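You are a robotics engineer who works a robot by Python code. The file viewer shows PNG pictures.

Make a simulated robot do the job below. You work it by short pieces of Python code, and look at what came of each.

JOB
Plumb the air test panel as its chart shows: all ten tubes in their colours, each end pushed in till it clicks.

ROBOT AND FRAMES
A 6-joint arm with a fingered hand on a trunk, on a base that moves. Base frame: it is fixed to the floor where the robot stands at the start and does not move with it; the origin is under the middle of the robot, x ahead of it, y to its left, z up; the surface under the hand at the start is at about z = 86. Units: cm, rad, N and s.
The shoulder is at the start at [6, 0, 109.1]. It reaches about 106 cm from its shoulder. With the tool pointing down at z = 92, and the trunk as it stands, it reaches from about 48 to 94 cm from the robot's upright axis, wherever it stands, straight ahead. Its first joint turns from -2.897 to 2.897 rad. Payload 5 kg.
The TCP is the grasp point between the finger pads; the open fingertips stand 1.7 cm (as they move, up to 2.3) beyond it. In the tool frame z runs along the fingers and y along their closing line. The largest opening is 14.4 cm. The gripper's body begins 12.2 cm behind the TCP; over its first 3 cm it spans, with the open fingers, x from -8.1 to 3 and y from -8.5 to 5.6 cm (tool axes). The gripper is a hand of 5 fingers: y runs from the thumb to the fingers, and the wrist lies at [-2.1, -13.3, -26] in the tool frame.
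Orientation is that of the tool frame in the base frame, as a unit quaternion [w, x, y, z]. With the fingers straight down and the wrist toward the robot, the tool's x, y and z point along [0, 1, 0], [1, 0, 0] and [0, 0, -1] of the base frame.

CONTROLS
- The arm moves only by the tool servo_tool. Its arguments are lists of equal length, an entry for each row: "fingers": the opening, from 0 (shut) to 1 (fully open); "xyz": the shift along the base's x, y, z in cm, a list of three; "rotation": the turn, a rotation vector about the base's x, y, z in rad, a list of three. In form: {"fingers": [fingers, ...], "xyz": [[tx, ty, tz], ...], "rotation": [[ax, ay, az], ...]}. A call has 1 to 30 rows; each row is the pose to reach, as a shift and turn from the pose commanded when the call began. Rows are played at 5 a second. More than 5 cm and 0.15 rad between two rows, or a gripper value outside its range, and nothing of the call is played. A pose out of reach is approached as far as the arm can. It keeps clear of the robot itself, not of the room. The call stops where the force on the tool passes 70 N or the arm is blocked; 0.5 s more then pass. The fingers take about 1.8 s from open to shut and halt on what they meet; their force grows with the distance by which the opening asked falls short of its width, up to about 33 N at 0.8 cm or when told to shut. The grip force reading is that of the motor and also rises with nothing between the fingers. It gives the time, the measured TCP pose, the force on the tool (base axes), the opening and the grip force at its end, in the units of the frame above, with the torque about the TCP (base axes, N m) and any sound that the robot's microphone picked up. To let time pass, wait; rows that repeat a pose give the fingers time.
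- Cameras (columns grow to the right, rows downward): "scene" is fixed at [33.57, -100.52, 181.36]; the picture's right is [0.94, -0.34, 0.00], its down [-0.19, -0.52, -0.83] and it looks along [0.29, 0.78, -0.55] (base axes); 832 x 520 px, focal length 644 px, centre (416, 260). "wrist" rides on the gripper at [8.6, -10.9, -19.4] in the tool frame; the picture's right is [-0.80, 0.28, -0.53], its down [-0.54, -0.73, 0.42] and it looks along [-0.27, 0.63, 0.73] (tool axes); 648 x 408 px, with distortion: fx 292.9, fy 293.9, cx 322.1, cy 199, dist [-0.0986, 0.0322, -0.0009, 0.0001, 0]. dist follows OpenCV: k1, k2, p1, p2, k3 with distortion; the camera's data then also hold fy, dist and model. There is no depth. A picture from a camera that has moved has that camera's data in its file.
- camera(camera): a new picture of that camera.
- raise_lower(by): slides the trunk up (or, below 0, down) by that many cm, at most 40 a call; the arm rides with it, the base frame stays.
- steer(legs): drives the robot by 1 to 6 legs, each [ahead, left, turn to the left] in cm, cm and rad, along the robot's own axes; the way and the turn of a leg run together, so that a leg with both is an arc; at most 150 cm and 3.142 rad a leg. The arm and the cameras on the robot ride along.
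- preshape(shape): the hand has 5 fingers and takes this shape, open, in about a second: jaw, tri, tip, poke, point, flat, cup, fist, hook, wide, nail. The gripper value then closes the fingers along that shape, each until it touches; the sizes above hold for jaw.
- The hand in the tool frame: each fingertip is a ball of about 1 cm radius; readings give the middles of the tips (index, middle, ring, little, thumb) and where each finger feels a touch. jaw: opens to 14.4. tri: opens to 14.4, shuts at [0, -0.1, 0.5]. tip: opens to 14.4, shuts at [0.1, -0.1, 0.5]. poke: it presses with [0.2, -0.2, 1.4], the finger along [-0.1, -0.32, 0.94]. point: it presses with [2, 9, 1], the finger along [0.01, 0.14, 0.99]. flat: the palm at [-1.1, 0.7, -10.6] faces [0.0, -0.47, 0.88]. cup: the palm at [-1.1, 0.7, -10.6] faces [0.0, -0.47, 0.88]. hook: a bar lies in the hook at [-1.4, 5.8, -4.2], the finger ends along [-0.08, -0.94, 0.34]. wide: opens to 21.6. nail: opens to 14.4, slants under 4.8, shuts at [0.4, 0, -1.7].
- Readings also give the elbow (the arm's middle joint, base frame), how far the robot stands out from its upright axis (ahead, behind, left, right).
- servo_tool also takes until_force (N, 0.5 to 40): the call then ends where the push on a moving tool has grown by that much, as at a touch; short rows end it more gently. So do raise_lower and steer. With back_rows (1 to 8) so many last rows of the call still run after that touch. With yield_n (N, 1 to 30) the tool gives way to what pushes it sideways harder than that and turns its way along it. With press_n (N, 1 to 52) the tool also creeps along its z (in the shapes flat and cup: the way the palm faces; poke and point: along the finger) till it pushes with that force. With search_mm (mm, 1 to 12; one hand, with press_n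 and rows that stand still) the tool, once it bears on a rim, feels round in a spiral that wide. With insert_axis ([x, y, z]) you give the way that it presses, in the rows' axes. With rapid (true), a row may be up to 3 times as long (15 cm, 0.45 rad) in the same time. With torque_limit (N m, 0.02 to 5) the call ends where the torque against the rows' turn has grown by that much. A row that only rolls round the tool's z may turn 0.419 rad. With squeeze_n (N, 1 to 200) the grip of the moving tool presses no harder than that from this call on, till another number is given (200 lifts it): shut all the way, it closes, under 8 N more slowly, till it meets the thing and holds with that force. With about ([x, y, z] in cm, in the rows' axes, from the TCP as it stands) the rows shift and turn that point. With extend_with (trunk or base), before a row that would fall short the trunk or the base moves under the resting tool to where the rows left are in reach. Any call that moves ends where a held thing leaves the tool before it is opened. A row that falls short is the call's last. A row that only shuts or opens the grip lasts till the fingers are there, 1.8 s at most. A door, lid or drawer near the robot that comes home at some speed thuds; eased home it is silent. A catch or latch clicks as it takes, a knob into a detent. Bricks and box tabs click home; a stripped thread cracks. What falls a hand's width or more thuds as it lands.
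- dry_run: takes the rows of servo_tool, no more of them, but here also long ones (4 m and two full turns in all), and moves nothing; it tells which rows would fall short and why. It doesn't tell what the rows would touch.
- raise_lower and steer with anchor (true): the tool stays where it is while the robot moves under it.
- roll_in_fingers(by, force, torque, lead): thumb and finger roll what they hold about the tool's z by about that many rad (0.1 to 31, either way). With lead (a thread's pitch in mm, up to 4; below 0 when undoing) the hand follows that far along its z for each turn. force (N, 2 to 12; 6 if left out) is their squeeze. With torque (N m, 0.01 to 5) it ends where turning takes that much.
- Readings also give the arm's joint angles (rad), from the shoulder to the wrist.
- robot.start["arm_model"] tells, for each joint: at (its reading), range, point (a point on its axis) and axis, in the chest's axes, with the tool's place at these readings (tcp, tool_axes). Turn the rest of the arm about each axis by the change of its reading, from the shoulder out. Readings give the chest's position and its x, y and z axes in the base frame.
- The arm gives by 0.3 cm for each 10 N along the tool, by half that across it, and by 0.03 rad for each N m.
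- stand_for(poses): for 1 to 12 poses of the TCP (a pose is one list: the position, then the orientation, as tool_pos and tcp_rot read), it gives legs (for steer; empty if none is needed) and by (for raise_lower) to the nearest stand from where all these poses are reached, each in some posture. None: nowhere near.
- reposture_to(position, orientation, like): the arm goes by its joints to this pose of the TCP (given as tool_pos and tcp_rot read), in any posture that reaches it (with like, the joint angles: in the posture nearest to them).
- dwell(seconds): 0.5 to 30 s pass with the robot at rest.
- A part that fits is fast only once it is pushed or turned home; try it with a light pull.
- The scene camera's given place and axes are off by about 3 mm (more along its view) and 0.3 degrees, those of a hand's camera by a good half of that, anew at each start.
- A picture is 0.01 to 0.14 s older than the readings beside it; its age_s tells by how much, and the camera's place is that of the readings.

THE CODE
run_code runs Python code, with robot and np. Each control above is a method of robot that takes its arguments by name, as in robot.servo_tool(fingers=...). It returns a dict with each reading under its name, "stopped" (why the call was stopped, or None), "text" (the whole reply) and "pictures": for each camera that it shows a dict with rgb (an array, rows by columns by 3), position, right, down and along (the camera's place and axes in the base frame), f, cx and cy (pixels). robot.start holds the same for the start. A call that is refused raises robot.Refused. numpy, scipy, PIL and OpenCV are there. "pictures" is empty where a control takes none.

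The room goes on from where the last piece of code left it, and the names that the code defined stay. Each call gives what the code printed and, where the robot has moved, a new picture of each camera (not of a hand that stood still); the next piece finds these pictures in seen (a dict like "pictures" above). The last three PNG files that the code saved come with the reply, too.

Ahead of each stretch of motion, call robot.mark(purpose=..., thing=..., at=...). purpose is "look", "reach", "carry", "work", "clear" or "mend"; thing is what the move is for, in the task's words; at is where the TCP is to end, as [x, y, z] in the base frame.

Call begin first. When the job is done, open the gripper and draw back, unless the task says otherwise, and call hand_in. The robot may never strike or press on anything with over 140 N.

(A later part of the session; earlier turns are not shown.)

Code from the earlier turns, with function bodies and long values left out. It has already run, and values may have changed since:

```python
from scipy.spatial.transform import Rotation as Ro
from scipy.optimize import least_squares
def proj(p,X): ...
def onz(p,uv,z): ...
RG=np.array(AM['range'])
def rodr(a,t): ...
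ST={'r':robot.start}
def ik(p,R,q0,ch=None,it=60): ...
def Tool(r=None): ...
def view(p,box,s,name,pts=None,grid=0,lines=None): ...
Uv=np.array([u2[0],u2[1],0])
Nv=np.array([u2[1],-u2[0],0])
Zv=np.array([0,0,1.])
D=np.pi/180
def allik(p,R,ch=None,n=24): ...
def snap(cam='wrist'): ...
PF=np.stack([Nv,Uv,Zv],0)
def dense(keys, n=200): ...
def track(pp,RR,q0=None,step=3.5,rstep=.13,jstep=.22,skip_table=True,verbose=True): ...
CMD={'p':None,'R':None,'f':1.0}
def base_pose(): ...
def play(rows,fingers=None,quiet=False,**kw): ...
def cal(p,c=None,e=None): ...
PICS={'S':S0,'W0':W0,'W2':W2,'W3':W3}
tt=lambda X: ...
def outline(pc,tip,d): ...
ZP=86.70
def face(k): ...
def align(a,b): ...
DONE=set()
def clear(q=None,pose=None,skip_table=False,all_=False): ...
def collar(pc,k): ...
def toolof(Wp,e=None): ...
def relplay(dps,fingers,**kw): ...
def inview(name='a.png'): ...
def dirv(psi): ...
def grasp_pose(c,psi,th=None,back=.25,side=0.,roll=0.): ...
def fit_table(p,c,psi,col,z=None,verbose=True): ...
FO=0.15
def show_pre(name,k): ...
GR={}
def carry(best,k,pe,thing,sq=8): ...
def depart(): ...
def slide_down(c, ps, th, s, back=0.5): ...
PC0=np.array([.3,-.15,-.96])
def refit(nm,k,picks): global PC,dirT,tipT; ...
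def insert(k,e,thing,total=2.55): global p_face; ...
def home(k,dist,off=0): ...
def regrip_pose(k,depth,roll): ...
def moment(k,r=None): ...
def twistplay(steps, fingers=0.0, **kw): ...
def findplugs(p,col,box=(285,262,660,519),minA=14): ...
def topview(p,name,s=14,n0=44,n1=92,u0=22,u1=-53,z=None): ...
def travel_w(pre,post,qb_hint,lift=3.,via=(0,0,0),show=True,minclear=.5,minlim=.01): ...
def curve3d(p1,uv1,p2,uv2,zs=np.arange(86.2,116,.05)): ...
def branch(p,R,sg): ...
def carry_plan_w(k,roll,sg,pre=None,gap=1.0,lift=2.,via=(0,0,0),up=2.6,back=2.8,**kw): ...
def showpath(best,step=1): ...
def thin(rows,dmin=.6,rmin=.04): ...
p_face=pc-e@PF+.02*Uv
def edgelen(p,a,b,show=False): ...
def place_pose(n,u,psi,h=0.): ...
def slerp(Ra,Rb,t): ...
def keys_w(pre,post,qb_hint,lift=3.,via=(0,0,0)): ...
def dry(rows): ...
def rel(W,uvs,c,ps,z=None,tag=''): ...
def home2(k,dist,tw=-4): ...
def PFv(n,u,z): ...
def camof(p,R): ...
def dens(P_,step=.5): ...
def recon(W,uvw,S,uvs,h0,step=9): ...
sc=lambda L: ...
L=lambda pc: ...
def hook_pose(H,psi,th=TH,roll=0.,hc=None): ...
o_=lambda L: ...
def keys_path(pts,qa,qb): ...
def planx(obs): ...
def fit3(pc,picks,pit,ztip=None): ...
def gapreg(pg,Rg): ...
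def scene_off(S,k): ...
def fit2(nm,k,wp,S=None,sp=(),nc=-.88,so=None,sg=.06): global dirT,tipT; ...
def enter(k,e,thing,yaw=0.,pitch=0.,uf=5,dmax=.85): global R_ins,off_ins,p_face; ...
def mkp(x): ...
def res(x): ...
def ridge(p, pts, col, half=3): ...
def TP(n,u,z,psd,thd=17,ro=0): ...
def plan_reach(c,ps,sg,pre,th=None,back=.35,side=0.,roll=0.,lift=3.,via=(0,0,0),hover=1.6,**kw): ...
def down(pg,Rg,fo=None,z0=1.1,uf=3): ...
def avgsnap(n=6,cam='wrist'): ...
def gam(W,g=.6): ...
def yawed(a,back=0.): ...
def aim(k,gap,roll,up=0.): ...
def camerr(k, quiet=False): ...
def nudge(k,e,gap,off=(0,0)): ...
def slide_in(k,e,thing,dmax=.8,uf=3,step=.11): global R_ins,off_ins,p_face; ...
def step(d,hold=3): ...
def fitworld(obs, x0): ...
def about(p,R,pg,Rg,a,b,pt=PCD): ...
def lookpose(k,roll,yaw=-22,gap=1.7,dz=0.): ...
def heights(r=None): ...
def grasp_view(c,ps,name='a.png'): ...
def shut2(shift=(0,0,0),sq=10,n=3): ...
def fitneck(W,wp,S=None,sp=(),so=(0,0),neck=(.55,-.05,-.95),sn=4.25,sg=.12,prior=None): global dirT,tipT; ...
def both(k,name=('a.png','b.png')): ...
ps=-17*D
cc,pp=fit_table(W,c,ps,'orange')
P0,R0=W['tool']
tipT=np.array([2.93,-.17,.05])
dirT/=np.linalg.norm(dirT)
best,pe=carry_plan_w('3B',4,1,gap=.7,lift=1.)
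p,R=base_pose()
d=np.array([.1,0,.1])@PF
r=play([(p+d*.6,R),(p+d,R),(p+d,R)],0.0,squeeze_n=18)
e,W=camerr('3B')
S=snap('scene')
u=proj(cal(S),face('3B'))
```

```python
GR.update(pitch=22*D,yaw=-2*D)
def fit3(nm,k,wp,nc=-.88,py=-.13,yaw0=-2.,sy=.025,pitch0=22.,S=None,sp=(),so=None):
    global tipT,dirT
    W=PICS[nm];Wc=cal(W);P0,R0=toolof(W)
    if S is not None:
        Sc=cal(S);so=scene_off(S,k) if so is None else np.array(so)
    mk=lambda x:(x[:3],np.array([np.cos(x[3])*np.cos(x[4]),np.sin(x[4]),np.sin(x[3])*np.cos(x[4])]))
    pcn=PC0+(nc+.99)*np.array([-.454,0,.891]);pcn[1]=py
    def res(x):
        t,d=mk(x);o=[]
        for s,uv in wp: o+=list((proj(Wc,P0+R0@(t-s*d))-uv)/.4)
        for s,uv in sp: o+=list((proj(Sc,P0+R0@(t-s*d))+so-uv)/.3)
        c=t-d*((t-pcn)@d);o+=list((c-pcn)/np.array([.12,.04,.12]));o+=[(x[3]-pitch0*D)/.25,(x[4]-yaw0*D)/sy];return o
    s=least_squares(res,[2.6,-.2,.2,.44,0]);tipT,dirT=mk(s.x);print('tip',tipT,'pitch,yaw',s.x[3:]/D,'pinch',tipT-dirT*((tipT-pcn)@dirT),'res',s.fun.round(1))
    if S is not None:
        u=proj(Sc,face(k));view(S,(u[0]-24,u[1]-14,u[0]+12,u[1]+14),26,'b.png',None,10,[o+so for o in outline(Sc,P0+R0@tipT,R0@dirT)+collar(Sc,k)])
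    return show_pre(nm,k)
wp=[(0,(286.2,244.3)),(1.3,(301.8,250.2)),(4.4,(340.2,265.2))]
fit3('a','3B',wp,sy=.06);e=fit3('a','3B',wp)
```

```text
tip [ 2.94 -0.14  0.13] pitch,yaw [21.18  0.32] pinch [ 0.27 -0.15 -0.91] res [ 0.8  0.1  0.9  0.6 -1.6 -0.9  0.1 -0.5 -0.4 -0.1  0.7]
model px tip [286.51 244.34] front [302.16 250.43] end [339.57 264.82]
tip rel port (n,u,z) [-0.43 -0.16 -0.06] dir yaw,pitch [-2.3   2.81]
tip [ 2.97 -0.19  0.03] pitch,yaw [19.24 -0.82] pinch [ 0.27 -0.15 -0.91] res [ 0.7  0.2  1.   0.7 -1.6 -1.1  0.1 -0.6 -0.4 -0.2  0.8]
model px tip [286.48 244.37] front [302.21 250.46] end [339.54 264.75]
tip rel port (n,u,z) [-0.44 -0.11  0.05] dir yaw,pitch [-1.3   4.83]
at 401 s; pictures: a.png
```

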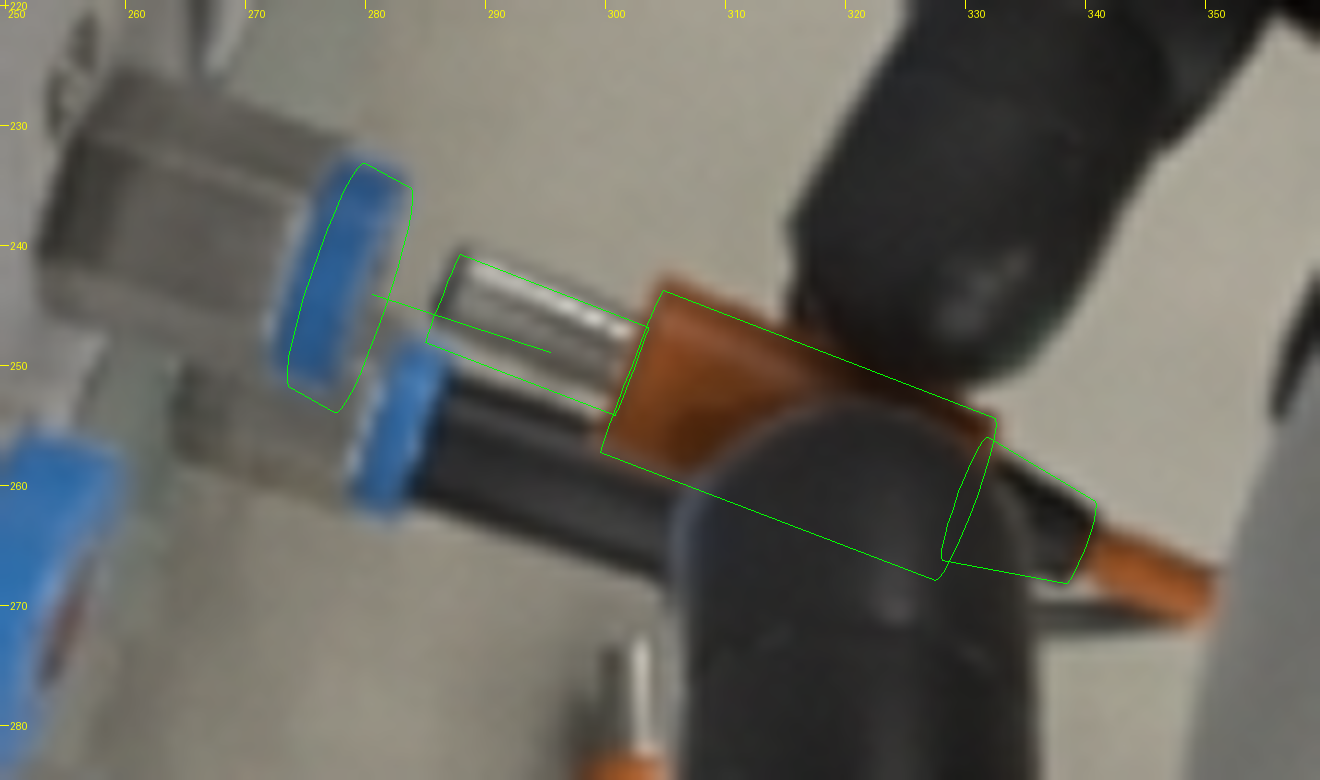

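```python
def level(k,e,gap,up=0.):
    # turn about the tip so the plug lies along the port's axis, and bring the tip to the gap
    p,R=base_pose();d=R@dirT;dR=align(d,rodr(Uv,-up*D)@Nv);t=R@tipT;R1=dR@R
    p1=p+t-dR@t+(np.array([-gap,0,0])-e)@PF
    n=max(2,int(Ro.from_matrix(dR).magnitude()/.06)+1);rv=Ro.from_matrix(dR).as_rotvec()
    rows=[]
    for i in range(1,n+1):
        a=i/n;Ri=Ro.from_rotvec(rv*a).as_matrix();rows.append((p+t-Ri@t+a*(np.array([-gap,0,0])-e)@PF,Ri@R))
    r=play(rows+[rows[-1]],0.0,quiet=True);print('w',r['width'],'g',r['grip_force'],'F',(PF@r['ft_force']).round(1),r['stopped'],r.get('touch'));return camerr(k)
e=np.array([-.56,-.06,.08])
robot.mark(purpose='work',thing='orange tube end into valve 3 B',at=(Tool()[0]+1.9*Nv).tolist())
e,W=level('3B',e,.25)
```

```text
w 0.37 g 7.8 F [ 0.3 -0.2  0. ] None [[0.13, 0.37, -0.9], None, None, None, [0.14, -0.61, -0.83]]
tip rel port [-0.2  -0.01 -0.04] yaw,pitch [0.1 0.2] collar px [0. 0.] 1.85 reading [-0.23  0.01 -0.01]
at 402 s; pictures: scene, wrist, a.png
```

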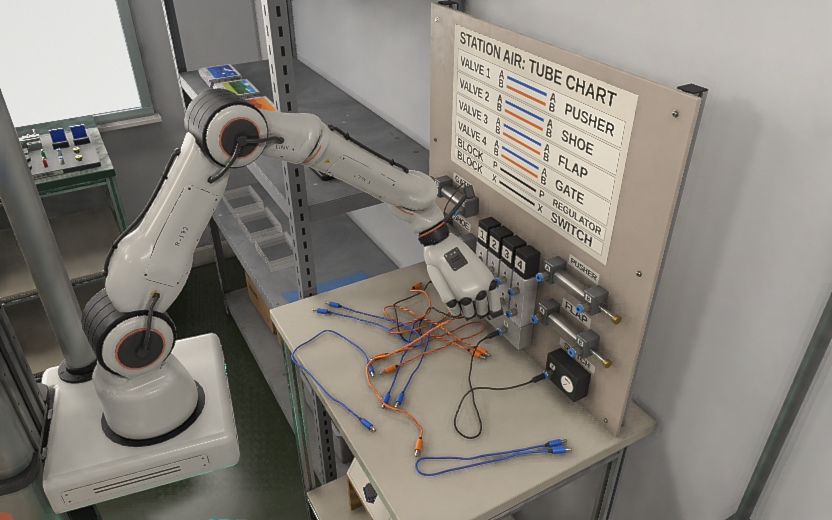

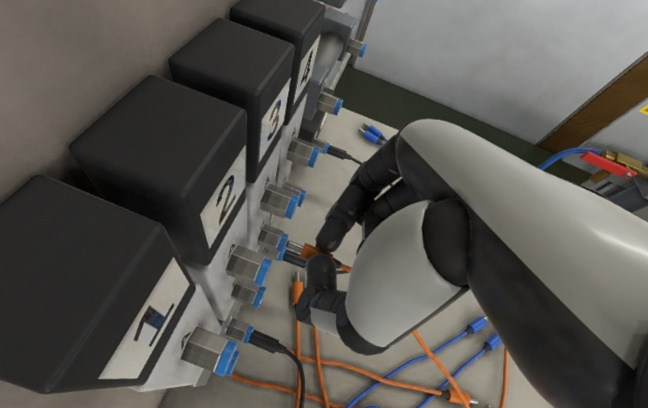

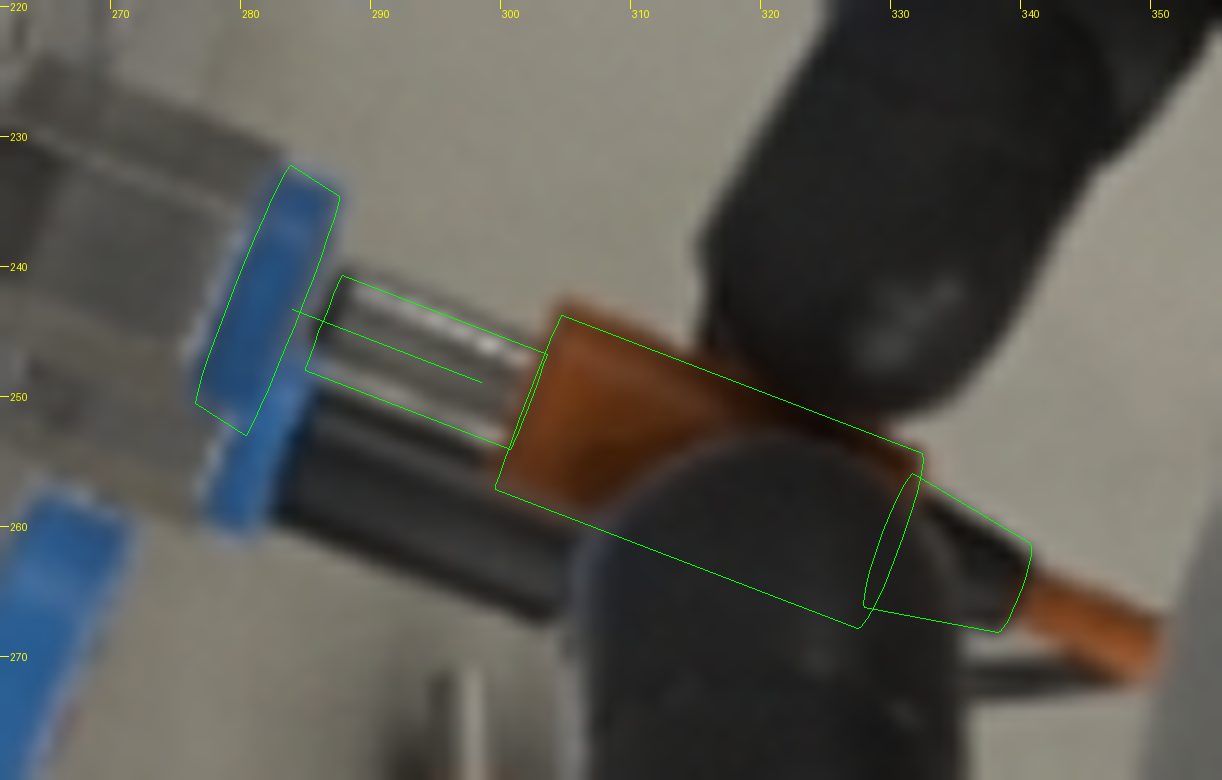

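```python
r,dep=slide_in('3B',np.array([-.2,-.01,-.02]),'orange tube end into valve 3 B',dmax=.85,uf=4,step=.12)
e,W=camerr('3B')
```

```text
depth [ 0.44  0.15 -0.03] F [-1.4 -0.4 -0.8] w 0.29 g 18.0 stop stopped in row 8:  of 8 heard None [[0.06, 0.59, -0.74], None, None, None, [0.23, -0.58, -0.8]]
tip rel port [ 0.26  0.2  -0.16] yaw,pitch [0.2 0.1] collar px [0. 0.] 1.84 reading [ 0.41  0.18 -0.03]
at 405 s; pictures: scene, wrist, a.png
```

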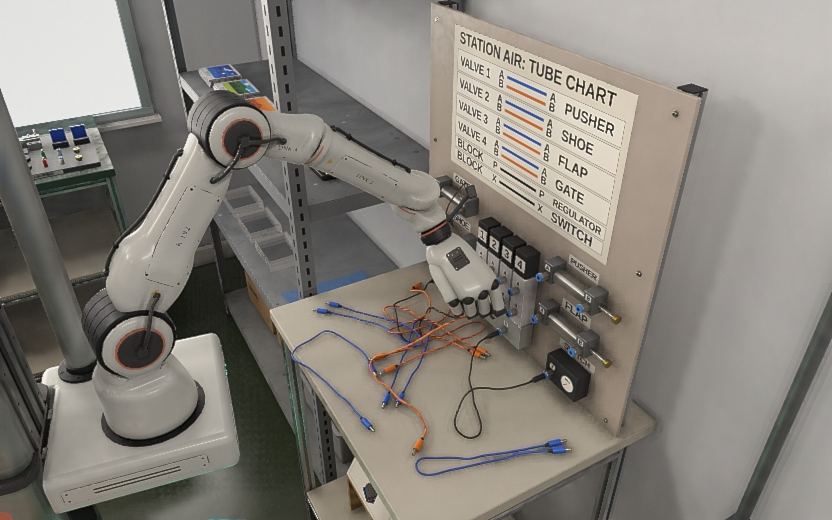

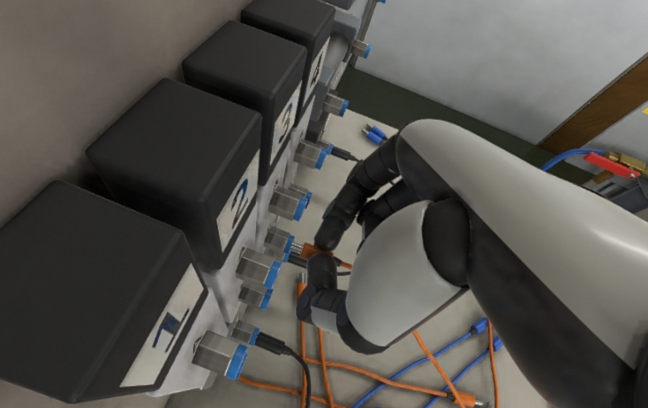

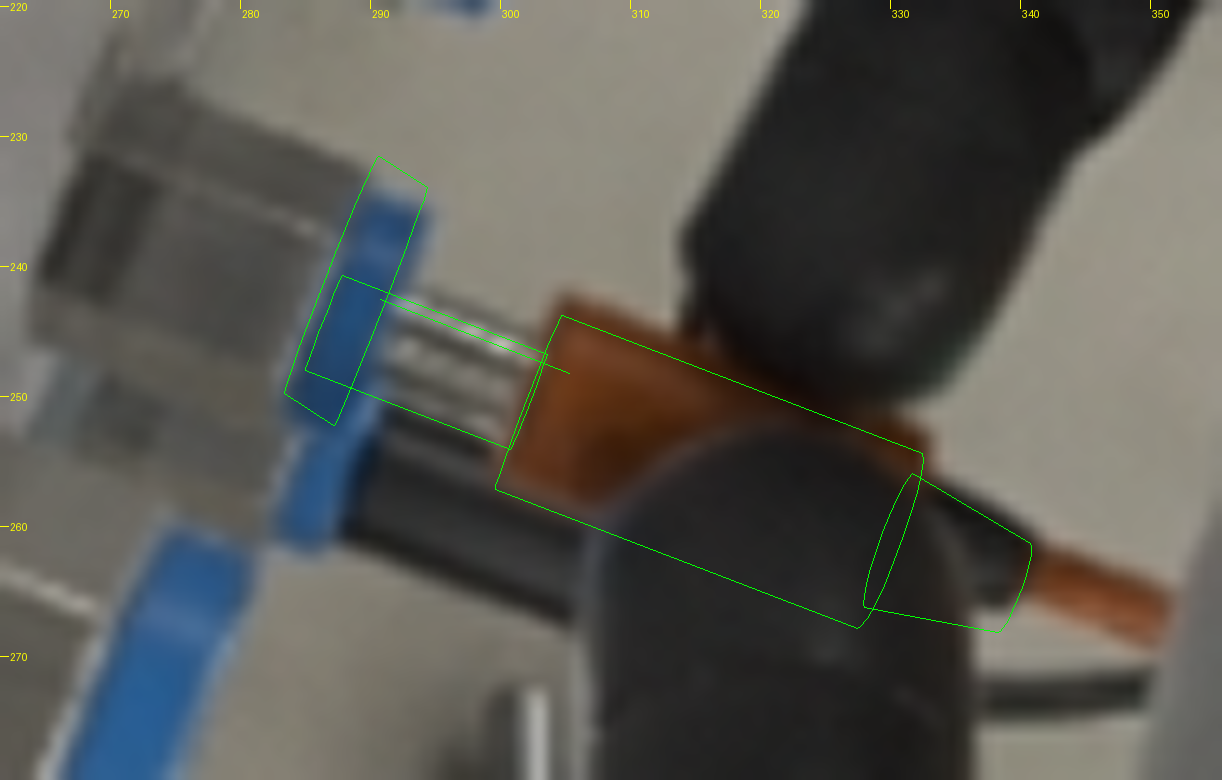

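```python
def push(k,dist,du=0.,dz=0.,n=6,**kw):
    p,R=Tool();CMD['p']=None
    ss=np.r_[np.linspace(dist/n,dist,n),dist]
    r=relplay([s*Nv+min(1,2*s/dist)*(du*Uv+dz*Zv) for s in ss],0.0,**kw)
    F=PF@r['ft_force'];print('hand depth',((Tool()[0]-off_ins-p_face)@PF.T).round(2),'F',F.round(1),'HEARD',r.get('heard'))
    return r,F
r,F=push('3B',.9,du=-.1,dz=.06)
e,W=camerr('3B')
```

```text
t=406.4 pos=[84.72, -3.91, 97.58] F=[-10.7, -0.2, 0.8] T=[0.0, -0.09, -0.01] w=0.23 g=18.1 q=[-0.284, 0.559, 0.0, 1.662, -1.114, 1.037, 2.086] stop=None | touch: [[0.11, 0.53, -0.94], -, -, -, [0.18, -0.62, -0.87]] | joints allow a turn about the tool's z of: [2.269, -1.047]
hand depth [0.87 0.03 0.08] F [-10.6   1.6   0.8] HEARD None
tip rel port [0.75 0.15 0.01] yaw,pitch [ 0. -0.] collar px [0. 0.] 1.84 reading [0.84 0.05 0.08]
at 406 s; pictures: scene, wrist, a.png
```

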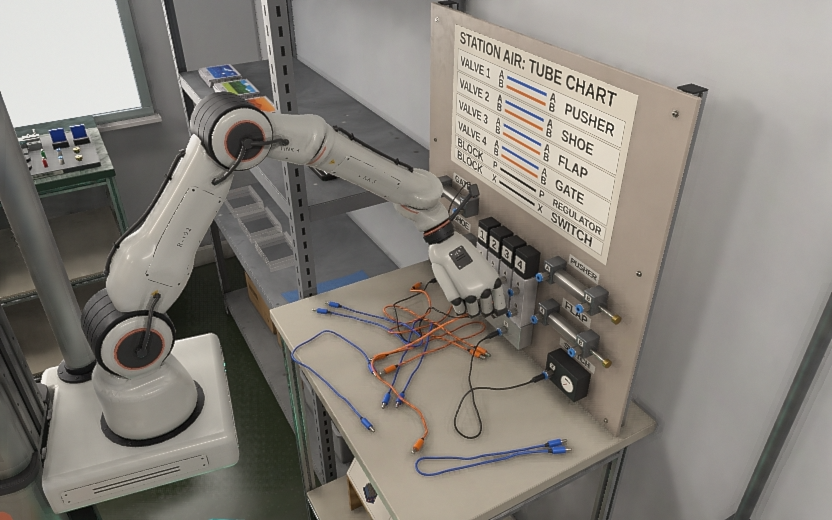

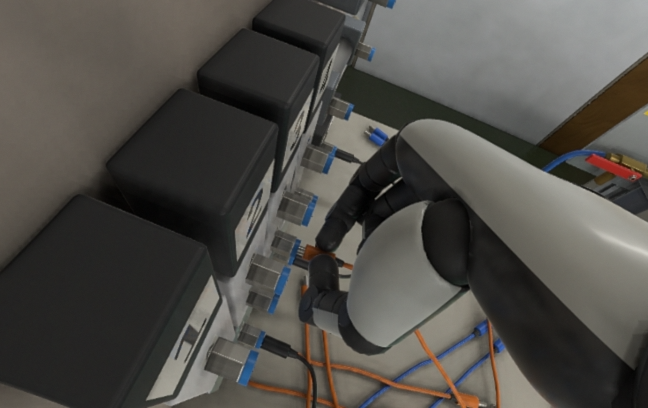

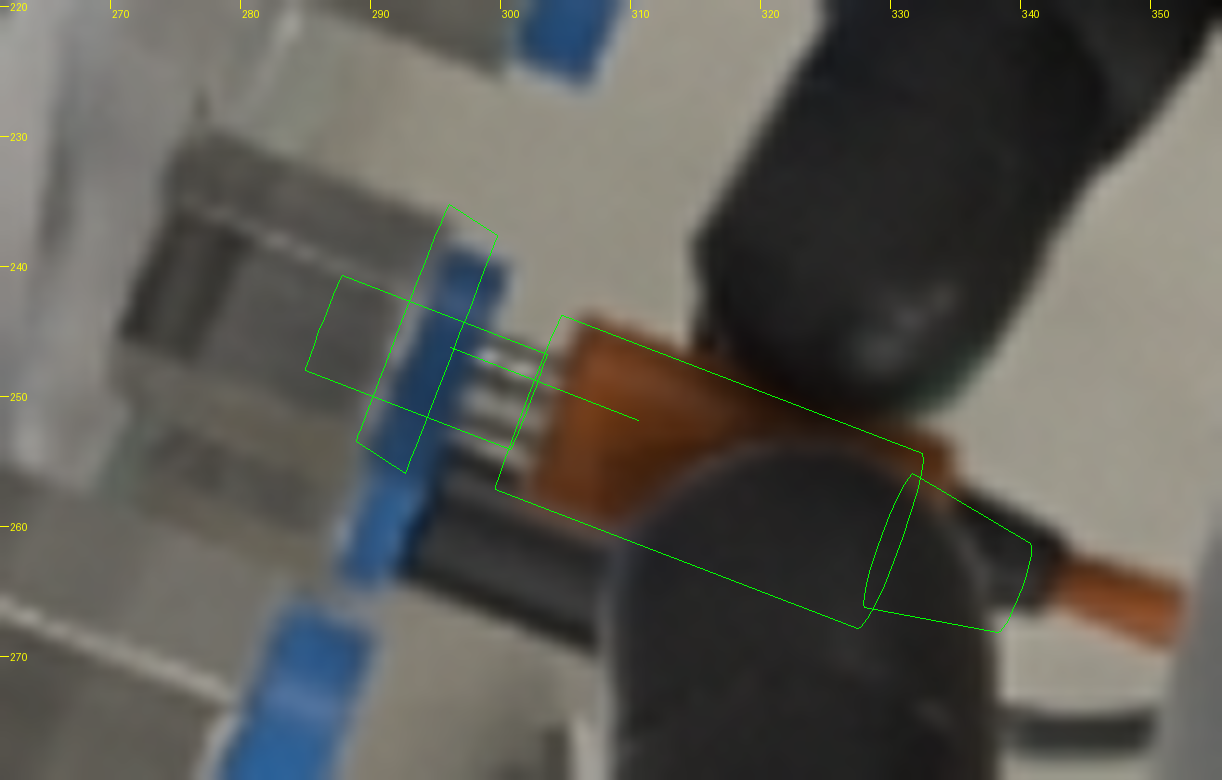

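```python
def push2(k,dist,du=0.,dz=0.,tw=0.,n=7,lead=0.,**kw):
    ss=np.r_[np.linspace(lead+(dist-lead)/n,dist,n),dist];a=np.minimum(1,1.6*np.arange(1,n+2)/n)
    r=twistplay([(s*Nv+x*(du*Uv+dz*Zv),x*tw*D) for s,x in zip(ss,a)],**kw)
    F=PF@r['ft_force'];print('hand depth',((Tool()[0]-off_ins-p_face)@PF.T).round(2),'F',F.round(1),'HEARD',r.get('heard'))
    return r,F
r,F=push2('3B',1.25,du=.05,dz=.05,tw=-3,lead=.35,squeeze_n=200)
e,W=camerr('3B')
```

```text
t=408.2 pos=[85.43, -3.59, 97.64] F=[-20.2, 0.6, 1.2] T=[0.0, -0.21, -0.02] w=0.17 g=33.0 q=[-0.291, 0.602, 0.0, 1.588, -1.107, 1.112, 2.068] stop=None | touch: [[0.12, 0.44, -0.83], -, -, -, [0.01, -0.62, -0.89]] | joints allow a turn about the tool's z of: [2.269, -1.047] | heard: snap
hand depth [1.62 0.23 0.14] F [-19.8   3.9   1.2] HEARD snap
tip rel port [ 1.66 -0.12  0.17] yaw,pitch [-3.  -0.4] collar px [0. 0.] 1.81 reading [1.61 0.11 0.11]
at 408 s; pictures: scene, wrist, a.png
```

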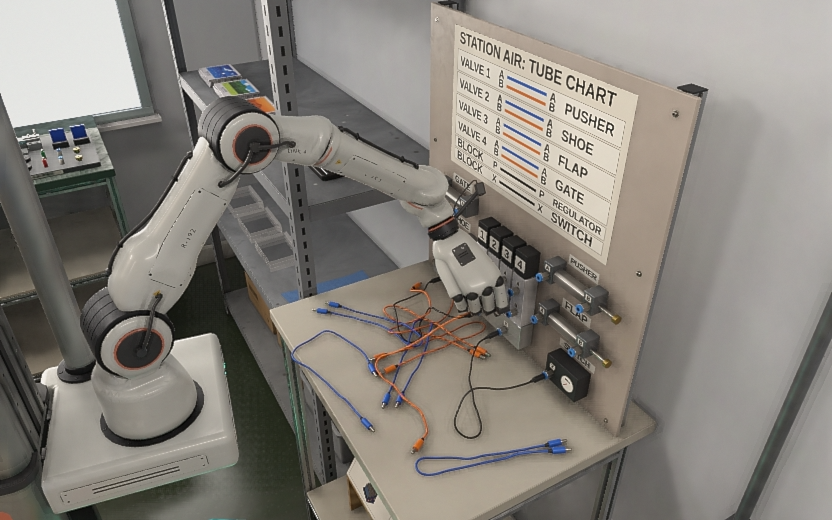

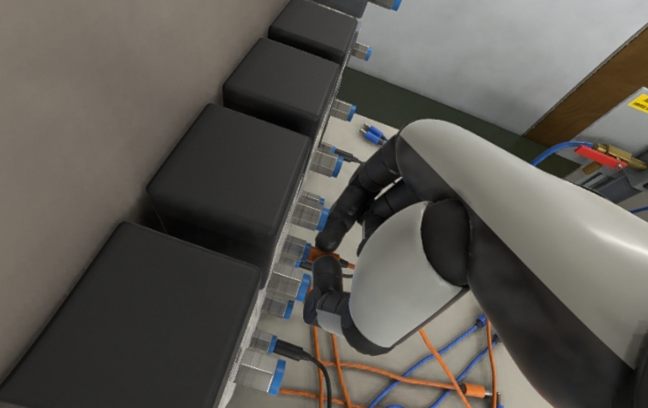

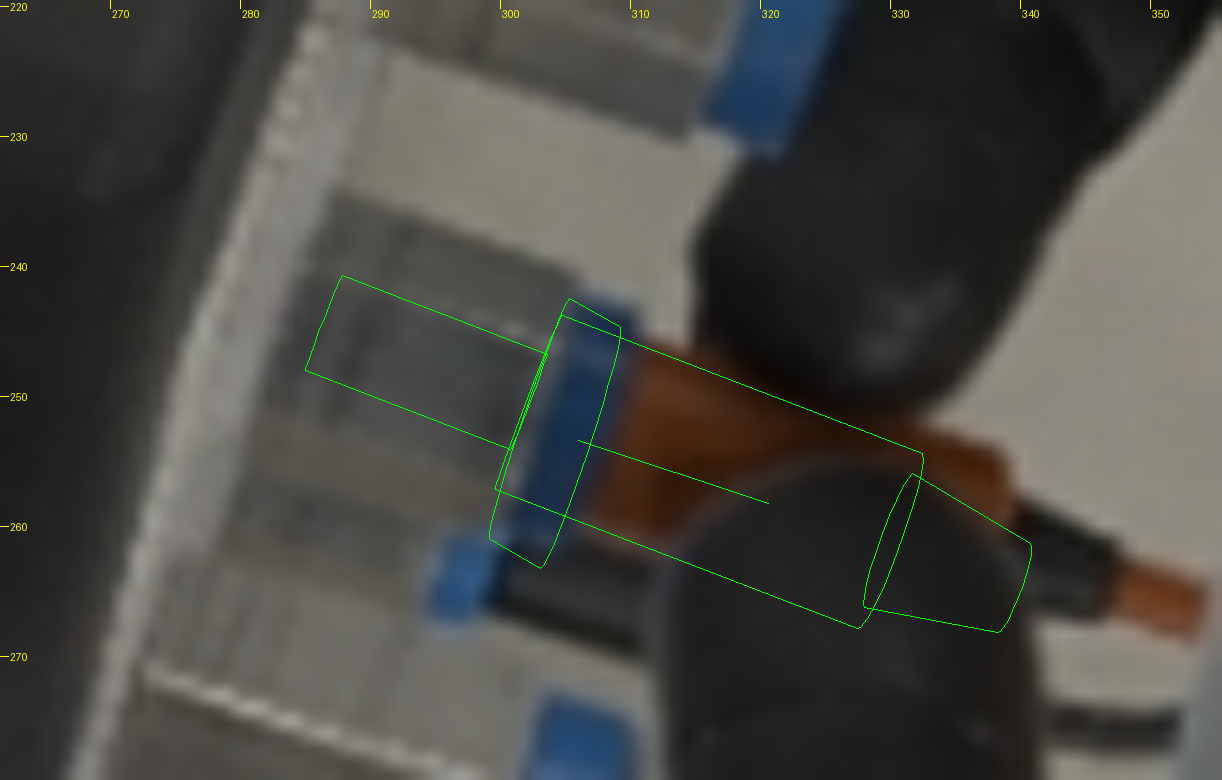

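```python
DONE.add('3B')
S=snap('scene');topview(S,'t.png')
c0=onz(cal(S),(419.5,445),ZP);c,ps=fit_table(S,c0,-135*D,'orange')
view(S,(395,420,445,470),16,'b.png',None,10,outline(cal(S),c+2.45*dirv(ps),dirv(ps)))
p,R=Tool();pre=[(p-.9*Nv,R)]+[(a-.9*Nv,b) for a,b in depart()[1:]]
for sg in (1,-1):
    pg,Rg=grasp_pose(c,ps,25*D,back=.45);qb=branch(pg+[0,0,3],Rg,sg);print(sg,None if qb is None else (qb.round(2),clear(qb,skip_table=True,all_=True)))
print(RG)
```

```text
plug [ 61.87 -23.93  86.7 ] nuz [ 57.09 -33.79  86.7 ] psi -141.5 corr 0.886
1 None
-1 (array([ 0.25,  0.92,  0.  ,  1.34, -2.38, -2.01,  1.43]), [(4.3, 'table:thb2'), (4.5, 'pushB:wrist'), (6.2, 'parts:wrist'), (7.3, 'flapB:wrist')])
[[-2.86  2.86]
 [-1.47  2.06]
 [ 0.    0.  ]
 [ 0.03  2.57]
 [-2.86  2.86]
 [-2.86  2.86]
 [-3.    3.  ]]
at 408 s; pictures: t.png, b.png
```

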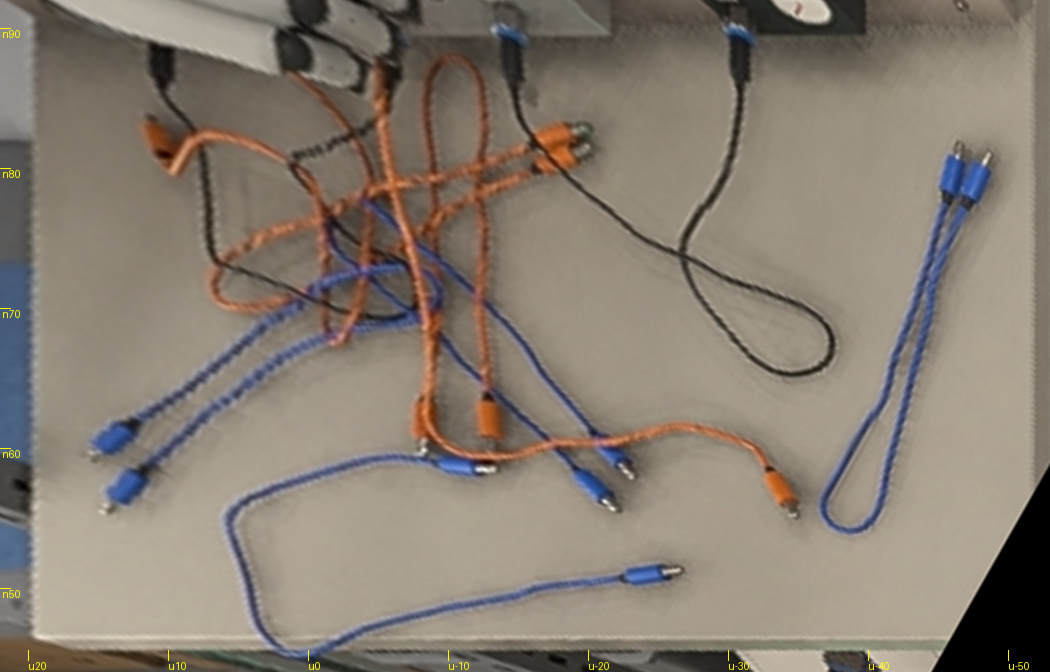

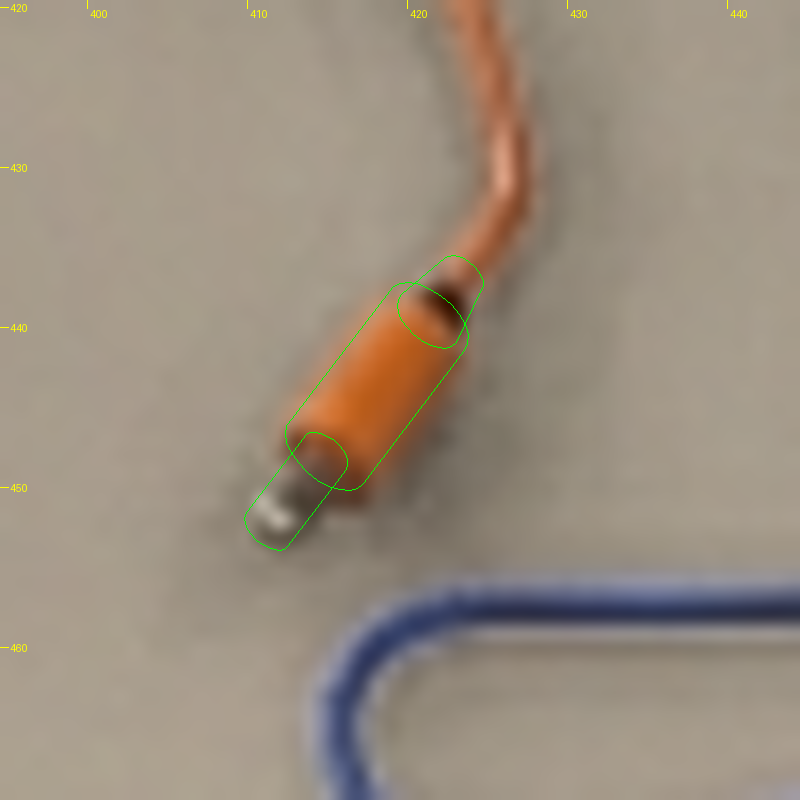

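```python
for psd in (-20,-40,-60,-80,-90,-100,-110,-120,-130,-141):
    pg,Rg=grasp_pose(c,psd*D,25*D,back=.45);print(psd,[q.round(2).tolist() for q in allik(pg,Rg)])
for ro in (-10,0,10,25):
    pe_,Re_=aim('flapB',-1.5,ro);print('flapB',ro,[(q.round(2).tolist(),clear(q,skip_table=True)) for q in allik(pe_,Re_)])
```

```text
-20 [[-0.08, 0.46, 0.0, 2.35, 2.07, -0.92, 0.43]]
-40 [[-0.11, 0.56, 0.0, 2.16, 2.51, -1.12, 0.46], [-0.11, 0.56, 0.0, 2.16, -1.24, 1.12, 2.99]]
-60 [[-0.08, 0.66, 0.0, 1.95, 2.85, -1.35, 0.56], [-0.08, 0.66, 0.0, 1.95, -1.05, 1.35, 2.95]]
-80 [[-0.03, 0.76, 0.0, 1.74, -0.91, 1.56, 2.95]]
-90 [[0.01, 0.81, 0.0, 1.65, -0.86, 1.66, 2.97]]
-100 [[0.05, 0.85, 0.0, 1.56, -0.81, 1.75, 3.0]]
-110 [[0.1, 0.89, 0.0, 1.48, -2.74, -1.83, 1.06]]
-120 [[0.15, 0.93, 0.0, 1.42, -2.63, -1.89, 1.17]]
-130 [[0.19, 0.95, 0.0, 1.36, -2.52, -1.93, 1.28]]
-141 [[0.25, 0.97, 0.0, 1.33, -2.41, -1.95, 1.39]]
flapB -10 [([0.03, 0.59, 0.0, 1.6, 2.24, -0.95, -0.62], (2.6, 'parts:idx')), ([0.03, 0.59, 0.0, 1.6, -1.41, 0.95, 2.01], (2.6, 'parts:idx'))]
flapB 0 [([0.09, 0.57, 0.0, 1.55, 2.49, -0.87, -0.88], (2.5, 'pushB:palm1')), ([0.09, 0.57, 0.0, 1.55, -1.11, 0.87, 1.8], (2.5, 'pushB:palm1'))]
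flapB 10 [([0.16, 0.58, 0.0, 1.49, 2.79, -0.85, -1.15], (2.4, 'pushB:palm1')), ([0.16, 0.58, 0.0, 1.49, -0.8, 0.85, 1.55], (2.4, 'pushB:palm1'))]
flapB 25 [([0.26, 0.63, 0.0, 1.37, -0.4, 0.95, 1.17], (1.1, 'pushB:thb3'))]
at 408 s; pictures: none, as the robot has not moved
```

```python
print({k:v for k,v in ST['r'].items() if 'chest' in k or 'trunk' in k or 'robot' in k or 'stands' in k})
q0=np.array([.25,.97,0,1.33,-.6,1.95,3.1])
for thd in (25,20,15):
  for ro in (0,4,8):
    o=[]
    for dx,dy,dz in ((0,0,0),(0,0,-5),(0,0,-10),(0,0,5),(0,-10,0),(0,10,0),(-8,0,0)):
        pg,Rg=grasp_pose(c,ps,thd*D,back=.45,roll=ro*D);q,e=ik(pg-[dx,dy,dz],Rg,q0);o.append(round(q[6],2))
    print(thd,ro,o)
```

```text
{'trunk travel left (down, up)': [-57.0, 2.0], 'robot x, y, heading': [11.72, -9.99, -0.0], 'stands out': [76.1, 31.9, 31.9, 31.9], 'chest position': [11.68, -10.04, 115.98], 'chest axes': [[1.0, 0.0001, 0.0003], [-0.0001, 1.0, -0.0009], [-0.0003, 0.0009, 1.0]]}
25 0 [np.float64(3.27), np.float64(3.22), np.float64(3.16), np.float64(3.3), np.float64(3.41), np.float64(3.09), np.float64(3.11)]
25 4 [np.float64(3.35), np.float64(3.31), np.float64(3.25), np.float64(3.39), np.float64(3.49), np.float64(3.19), np.float64(3.23)]
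25 8 [np.float64(3.44), np.float64(3.39), np.float64(3.34), np.float64(3.47), np.float64(3.57), np.float64(3.28), np.float64(3.33)]
20 0 [np.float64(3.23), np.float64(3.19), np.float64(3.14), np.float64(3.27), np.float64(3.38), np.float64(3.07), np.float64(3.13)]
20 4 [np.float64(3.31), np.float64(3.28), np.float64(3.22), np.float64(3.35), np.float64(3.46), np.float64(3.16), np.float64(3.23)]
20 8 [np.float64(3.39), np.float64(3.35), np.float64(3.31), np.float64(3.42), np.float64(3.53), np.float64(3.24), np.float64(3.32)]
15 0 [np.float64(3.19), np.float64(3.16), np.float64(3.11), np.float64(3.22), np.float64(3.34), np.float64(3.03), np.float64(3.12)]
15 4 [np.float64(3.27), np.float64(3.23), np.float64(3.19), np.float64(3.29), np.float64(3.41), np.float64(3.11), np.float64(3.21)]
15 8 [np.float64(3.34), np.float64(3.31), np.float64(3.26), np.float64(3.37), np.float64(3.48), np.float64(3.19), np.float64(3.29)]
at 408 s; pictures: none, as the robot has not moved
```

```python
q0=np.array([.25,.97,0,1.33,-.6,1.95,3.1])
def sh(p,R,d,q0): return ik(p-np.array(d),R,q0)[0]
for d in ((0,0,0),(0,0,-15),(0,0,-25),(0,0,-32),(-6,10,0),(-6,10,-7),(-8,8,-7),(-10,0,-10),(-11,10,-7)):
    pg,Rg=grasp_pose(c,ps,25*D,back=.45);q=sh(pg,Rg,d,q0)
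    print(d,'grasp',q.round(2))
    for k,ro in (('flapB',0),('pushB',0),('2B',-10),('1B',-10),('4B',25),('shoeB',30),('gateB',30)):
        q=sh(*aim(k,-1.5,ro),d,np.array([0,.6,0,1.5,-1,.9,1.8]));print('     ',k,q.round(2))
```

```text
(0, 0, 0) grasp [ 0.25  0.97  0.    1.33 -0.54  1.95  3.27]
      flapB [ 0.09  0.57  0.    1.55 -1.11  0.87  1.8 ]
      pushB [ 0.09  0.47  0.    1.45 -1.02  1.03  1.55]
      2B [-0.45  0.68  0.    1.56 -1.39  1.33  2.16]
      1B [-0.52  0.71  0.    1.51 -1.38  1.4   2.14]
      4B [-0.04  0.54  0.    1.62 -0.52  0.83  1.62]
      shoeB [-0.54  0.6   0.    1.42 -0.59  1.12  1.99]
      gateB [-0.54  0.52  0.    1.28 -0.64  1.37  1.84]
(0, 0, -15) grasp [ 0.25  0.74  0.    1.33 -0.75  2.31  3.08]
      flapB [ 0.09  0.44  0.    1.37 -0.99  1.14  1.43]
      pushB [ 0.09  0.43  0.    1.14 -0.99  1.37  1.19]
      2B [-0.45  0.5   0.    1.46 -1.38  1.54  1.82]
      1B [-0.52  0.53  0.    1.4  -1.39  1.62  1.81]
      4B [-0.04  0.4   0.    1.44 -0.56  1.2   1.4 ]
      shoeB [-0.54  0.51  0.    1.18 -0.68  1.51  1.76]
      gateB [-0.54  0.55  0.    0.87 -0.82  1.85  1.55]
(0, 0, -25) grasp [ 0.25  0.64  0.    1.23 -1.06  2.72  2.78]
      flapB [ 0.09  0.43  0.    1.14 -0.99  1.37  1.19]
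      pushB [ 0.09  0.53  0.    0.74 -1.07  1.69  0.89]
      2B [-0.45  0.44  0.    1.29 -1.41  1.71  1.57]
      1B [-0.52  0.49  0.    1.22 -1.45  1.8   1.56]
      4B [-0.04  0.38  0.    1.23 -0.64  1.49  1.24]
      shoeB [-0.54  0.55  0.    0.87 -0.82  1.86  1.55]
      gateB [-0.54  0.69  0.    0.4  -1.01  2.26  1.28]
(0, 0, -32) grasp [ 0.25  0.59  0.    1.15 -1.05  2.75  2.8 ]
      flapB [ 0.09  0.48  0.    0.89 -1.04  1.58  0.99]
      pushB [ 0.09  0.73  0.    0.24 -1.21  2.03  0.58]
      2B [-0.45  0.45  0.    1.11 -1.47  1.86  1.37]
      1B [-0.52  0.5   0.    1.03 -1.52  1.96  1.35]
      4B [-0.04  0.42  0.    1.   -0.73  1.73  1.11]
      shoeB [-0.54  0.74  0.    0.39 -1.08  2.3   1.22]
      gateB [-0.54  0.66  0.    0.32 -0.94  2.29  1.32]
(-6, 10, 0) grasp [ 0.36  1.26  0.    0.77 -0.89  2.39  2.92]
      flapB [ 0.23  0.78  0.    1.2  -0.97  0.87  1.53]
      pushB [ 0.23  0.71  0.    1.08 -0.91  1.06  1.3 ]
      2B [-0.26  0.73  0.    1.47 -1.4   1.19  2.08]
      1B [-0.33  0.75  0.    1.44 -1.39  1.26  2.08]
      4B [ 0.12  0.71  0.    1.34 -0.46  0.92  1.36]
      shoeB [-0.36  0.63  0.    1.37 -0.54  1.09  1.79]
      gateB [-0.36  0.56  0.    1.23 -0.59  1.34  1.65]
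(-6, 10, -7) grasp [ 0.36  1.15  0.    0.8  -1.    2.55  2.8 ]
      flapB [ 0.23  0.72  0.    1.13 -0.92  1.    1.37]
      pushB [ 0.23  0.7   0.    0.93 -0.9   1.22  1.14]
      2B [-0.26  0.64  0.    1.44 -1.36  1.27  1.93]
      1B [-0.33  0.65  0.    1.41 -1.37  1.34  1.93]
      4B [ 0.12  0.64  0.    1.27 -0.48  1.07  1.28]
      shoeB [-0.36  0.57  0.    1.28 -0.57  1.26  1.7 ]
      gateB [-0.36  0.55  0.    1.08 -0.65  1.54  1.54]
(-8, 8, -7) grasp [ 0.33  1.21  0.    0.68 -1.09  2.68  2.73]
      flapB [ 0.19  0.78  0.    1.03 -0.94  1.06  1.36]
      pushB [ 0.19  0.77  0.    0.81 -0.93  1.29  1.12]
      2B [-0.28  0.71  0.    1.32 -1.36  1.32  1.88]
      1B [-0.35  0.73  0.    1.29 -1.36  1.39  1.88]
      4B [ 0.08  0.7   0.    1.18 -0.5   1.12  1.29]
      shoeB [-0.38  0.66  0.    1.15 -0.59  1.32  1.68]
      gateB [-0.38  0.65  0.    0.92 -0.69  1.62  1.52]
(-10, 0, -10) grasp [ 0.22  1.16  0.    0.71 -1.05  2.74  2.8 ]
      flapB [ 0.08  0.8   0.    0.92 -0.99  1.23  1.35]
      pushB [ 0.08  0.85  0.    0.6  -1.02  1.51  1.07]
      2B [-0.38  0.82  0.    1.05 -1.37  1.54  1.72]
      1B [-0.45  0.87  0.    0.98 -1.39  1.62  1.7 ]
      4B [-0.04  0.75  0.    1.03 -0.58  1.28  1.35]
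      shoeB [-0.47  0.87  0.    0.72 -0.7   1.61  1.62]
      gateB [-0.47  1.01  0.    0.23 -0.91  2.08  1.34]
(-11, 10, -7) grasp [ 0.34  1.44  0.    0.25 -1.73  3.38  2.09]
      flapB [ 0.21  0.92  0.    0.79 -0.91  1.14  1.24]
      pushB [ 0.21  1.01  0.    0.4  -0.94  1.47  0.94]
      2B [-0.24  0.78  0.    1.2  -1.34  1.32  1.81]
      1B [-0.3   0.79  0.    1.17 -1.35  1.39  1.81]
      4B [ 0.11  0.81  0.    0.99 -0.51  1.21  1.22]
      shoeB [-0.33  0.73  0.    1.02 -0.59  1.37  1.61]
      gateB [-0.33  0.75  0.    0.75 -0.7   1.69  1.43]
at 408 s; pictures: none, as the robot has not moved
```

```python
def pulltest(load,extra=.2):
    b=max(load,0)*.036+extra;CMD['p']=None
    robot.mark(purpose='work',thing='light pull on tube end',at=(Tool()[0]-b*Nv).tolist())
    r=relplay([-b*.5*Nv,-b*.85*Nv,-b*Nv],0.0);F=PF@r['ft_force'];print('pull F',F.round(1),r.get('heard'));return F
F=pulltest(20,.1);W=inview('a.png')
```

```text
t=408.9 pos=[85.4, -3.59, 97.65] F=[-4.1, 1.2, 0.2] T=[-0.01, -0.08, 0.0] w=0.16 g=32.7 q=[-0.293, 0.592, 0.0, 1.604, -1.11, 1.101, 2.08] stop=None | touch: [[0.17, 0.47, -0.87], -, -, -, [-0.07, -0.58, -0.89]] | joints allow a turn about the tool's z of: [2.269, -1.047]
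pull F [-3.8  1.9  0.2] None
at 409 s; pictures: scene, wrist, a.png
```

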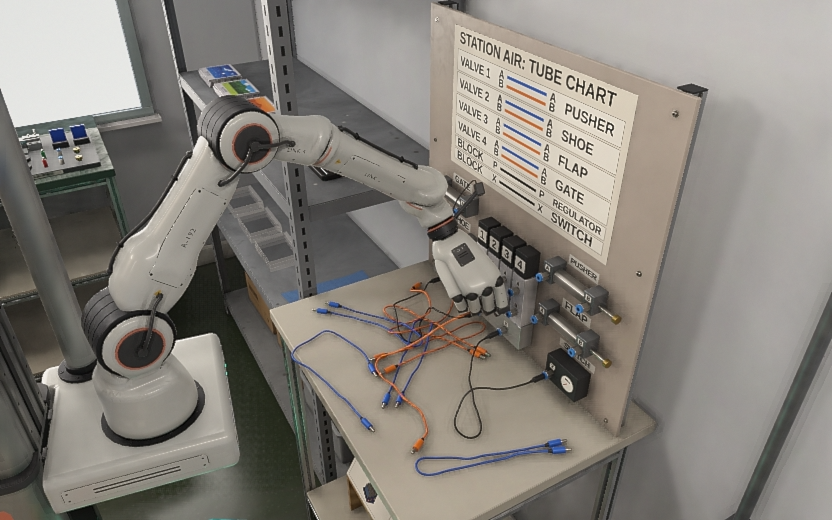

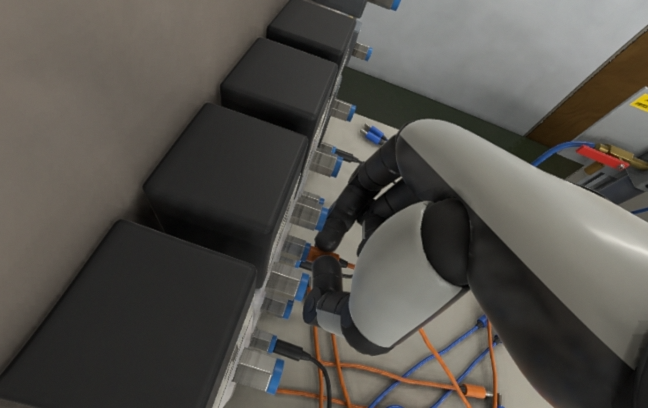

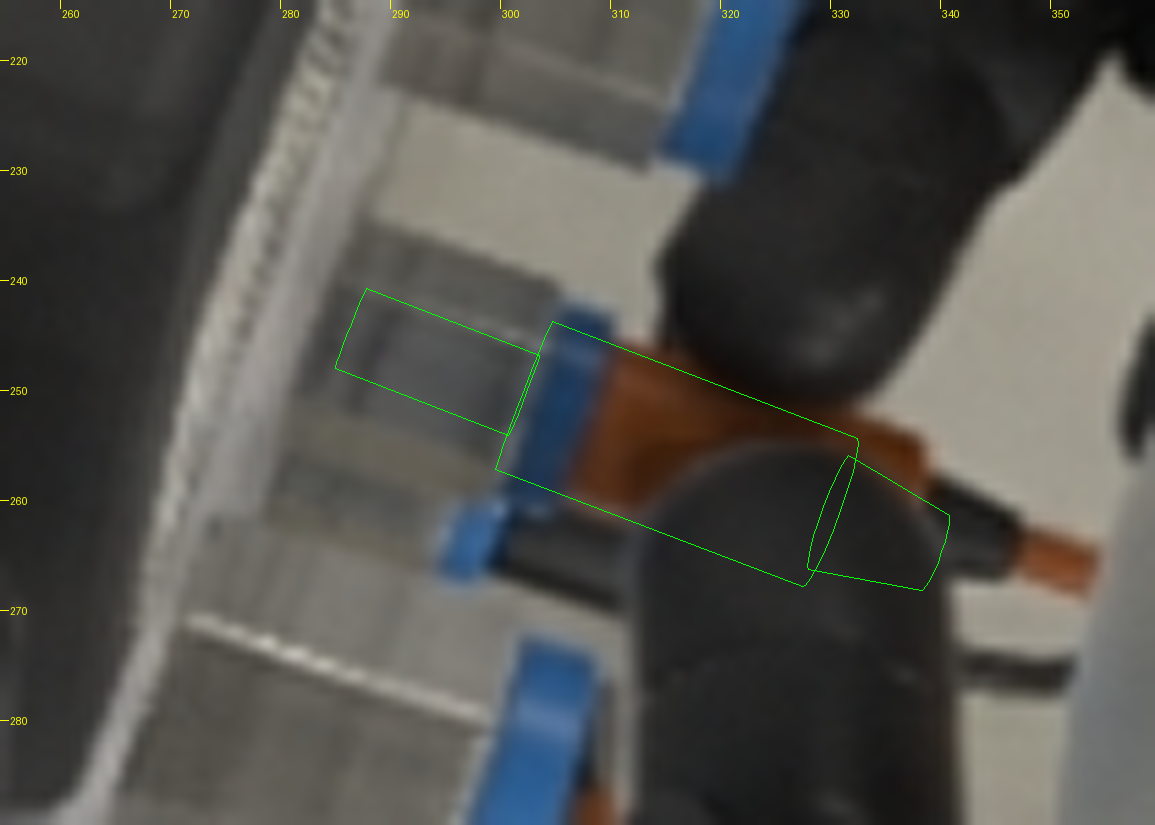

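```python
r=relplay([-.2*Nv,-.36*Nv],0.0);print('pull',(PF@r['ft_force']).round(1))
p,R=Tool();p=p+.1*Nv
keys=[(p,R),(p-1.3*R[:,2]-.4*Nv,R),(p-2.8*R[:,2]-2.5*Nv,R),TP(74,-21,105,-8,22),TP(66,-27,103,-50,23)]
rows,info=track(*dense(keys))
robot.mark(purpose='clear',thing='orange tube end',at=keys[-1][0].tolist())
CMD['p']=None
r=play([(p,R)]*3+rows,[.03,.1,FO]+[FO]*len(rows))
S=snap('scene');u=proj(cal(S),face('3B'));view(S,(u[0]-40,u[1]-25,u[0]+30,u[1]+30),14,'b.png',None,10,outline(cal(S),face('3B')+1.3*Nv,Nv));topview(S,'t.png')
```

```text
t=409.7 pos=[85.45, -3.75, 97.56] F=[4.5, 2.0, -1.6] T=[0.0, 0.09, 0.03] w=0.06 g=33.0 q=[-0.293, 0.585, 0.0, 1.613, -1.11, 1.098, 2.079] stop=None | touch: [[0.18, 0.51, -0.82], -, -, -, [0.16, -0.58, -0.87]] | joints allow a turn about the tool's z of: [2.269, -1.047]
pull [ 4.8  1.2 -1.6]
{'ok': True, 'n': 12, 'lim': 0.52, 'minj6': 1.1, 'clear': (0.9, '3B:idx'), 'qend': array([-0.22,  0.47,  0.  ,  1.72, -1.13,  1.76,  2.48])}
t=414.0 pos=[69.23, -16.24, 102.04] F=[0.0, 0.3, 0.4] T=[0.02, 0.01, -0.05] w=2.1 g=0.0 q=[-0.216, 0.468, 0.0, 1.726, -1.136, 1.756, 2.489] stop=None | joints allow a turn about the tool's z of: [0.873, -2.618]
at 414 s; pictures: scene, wrist, b.png, t.png
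```

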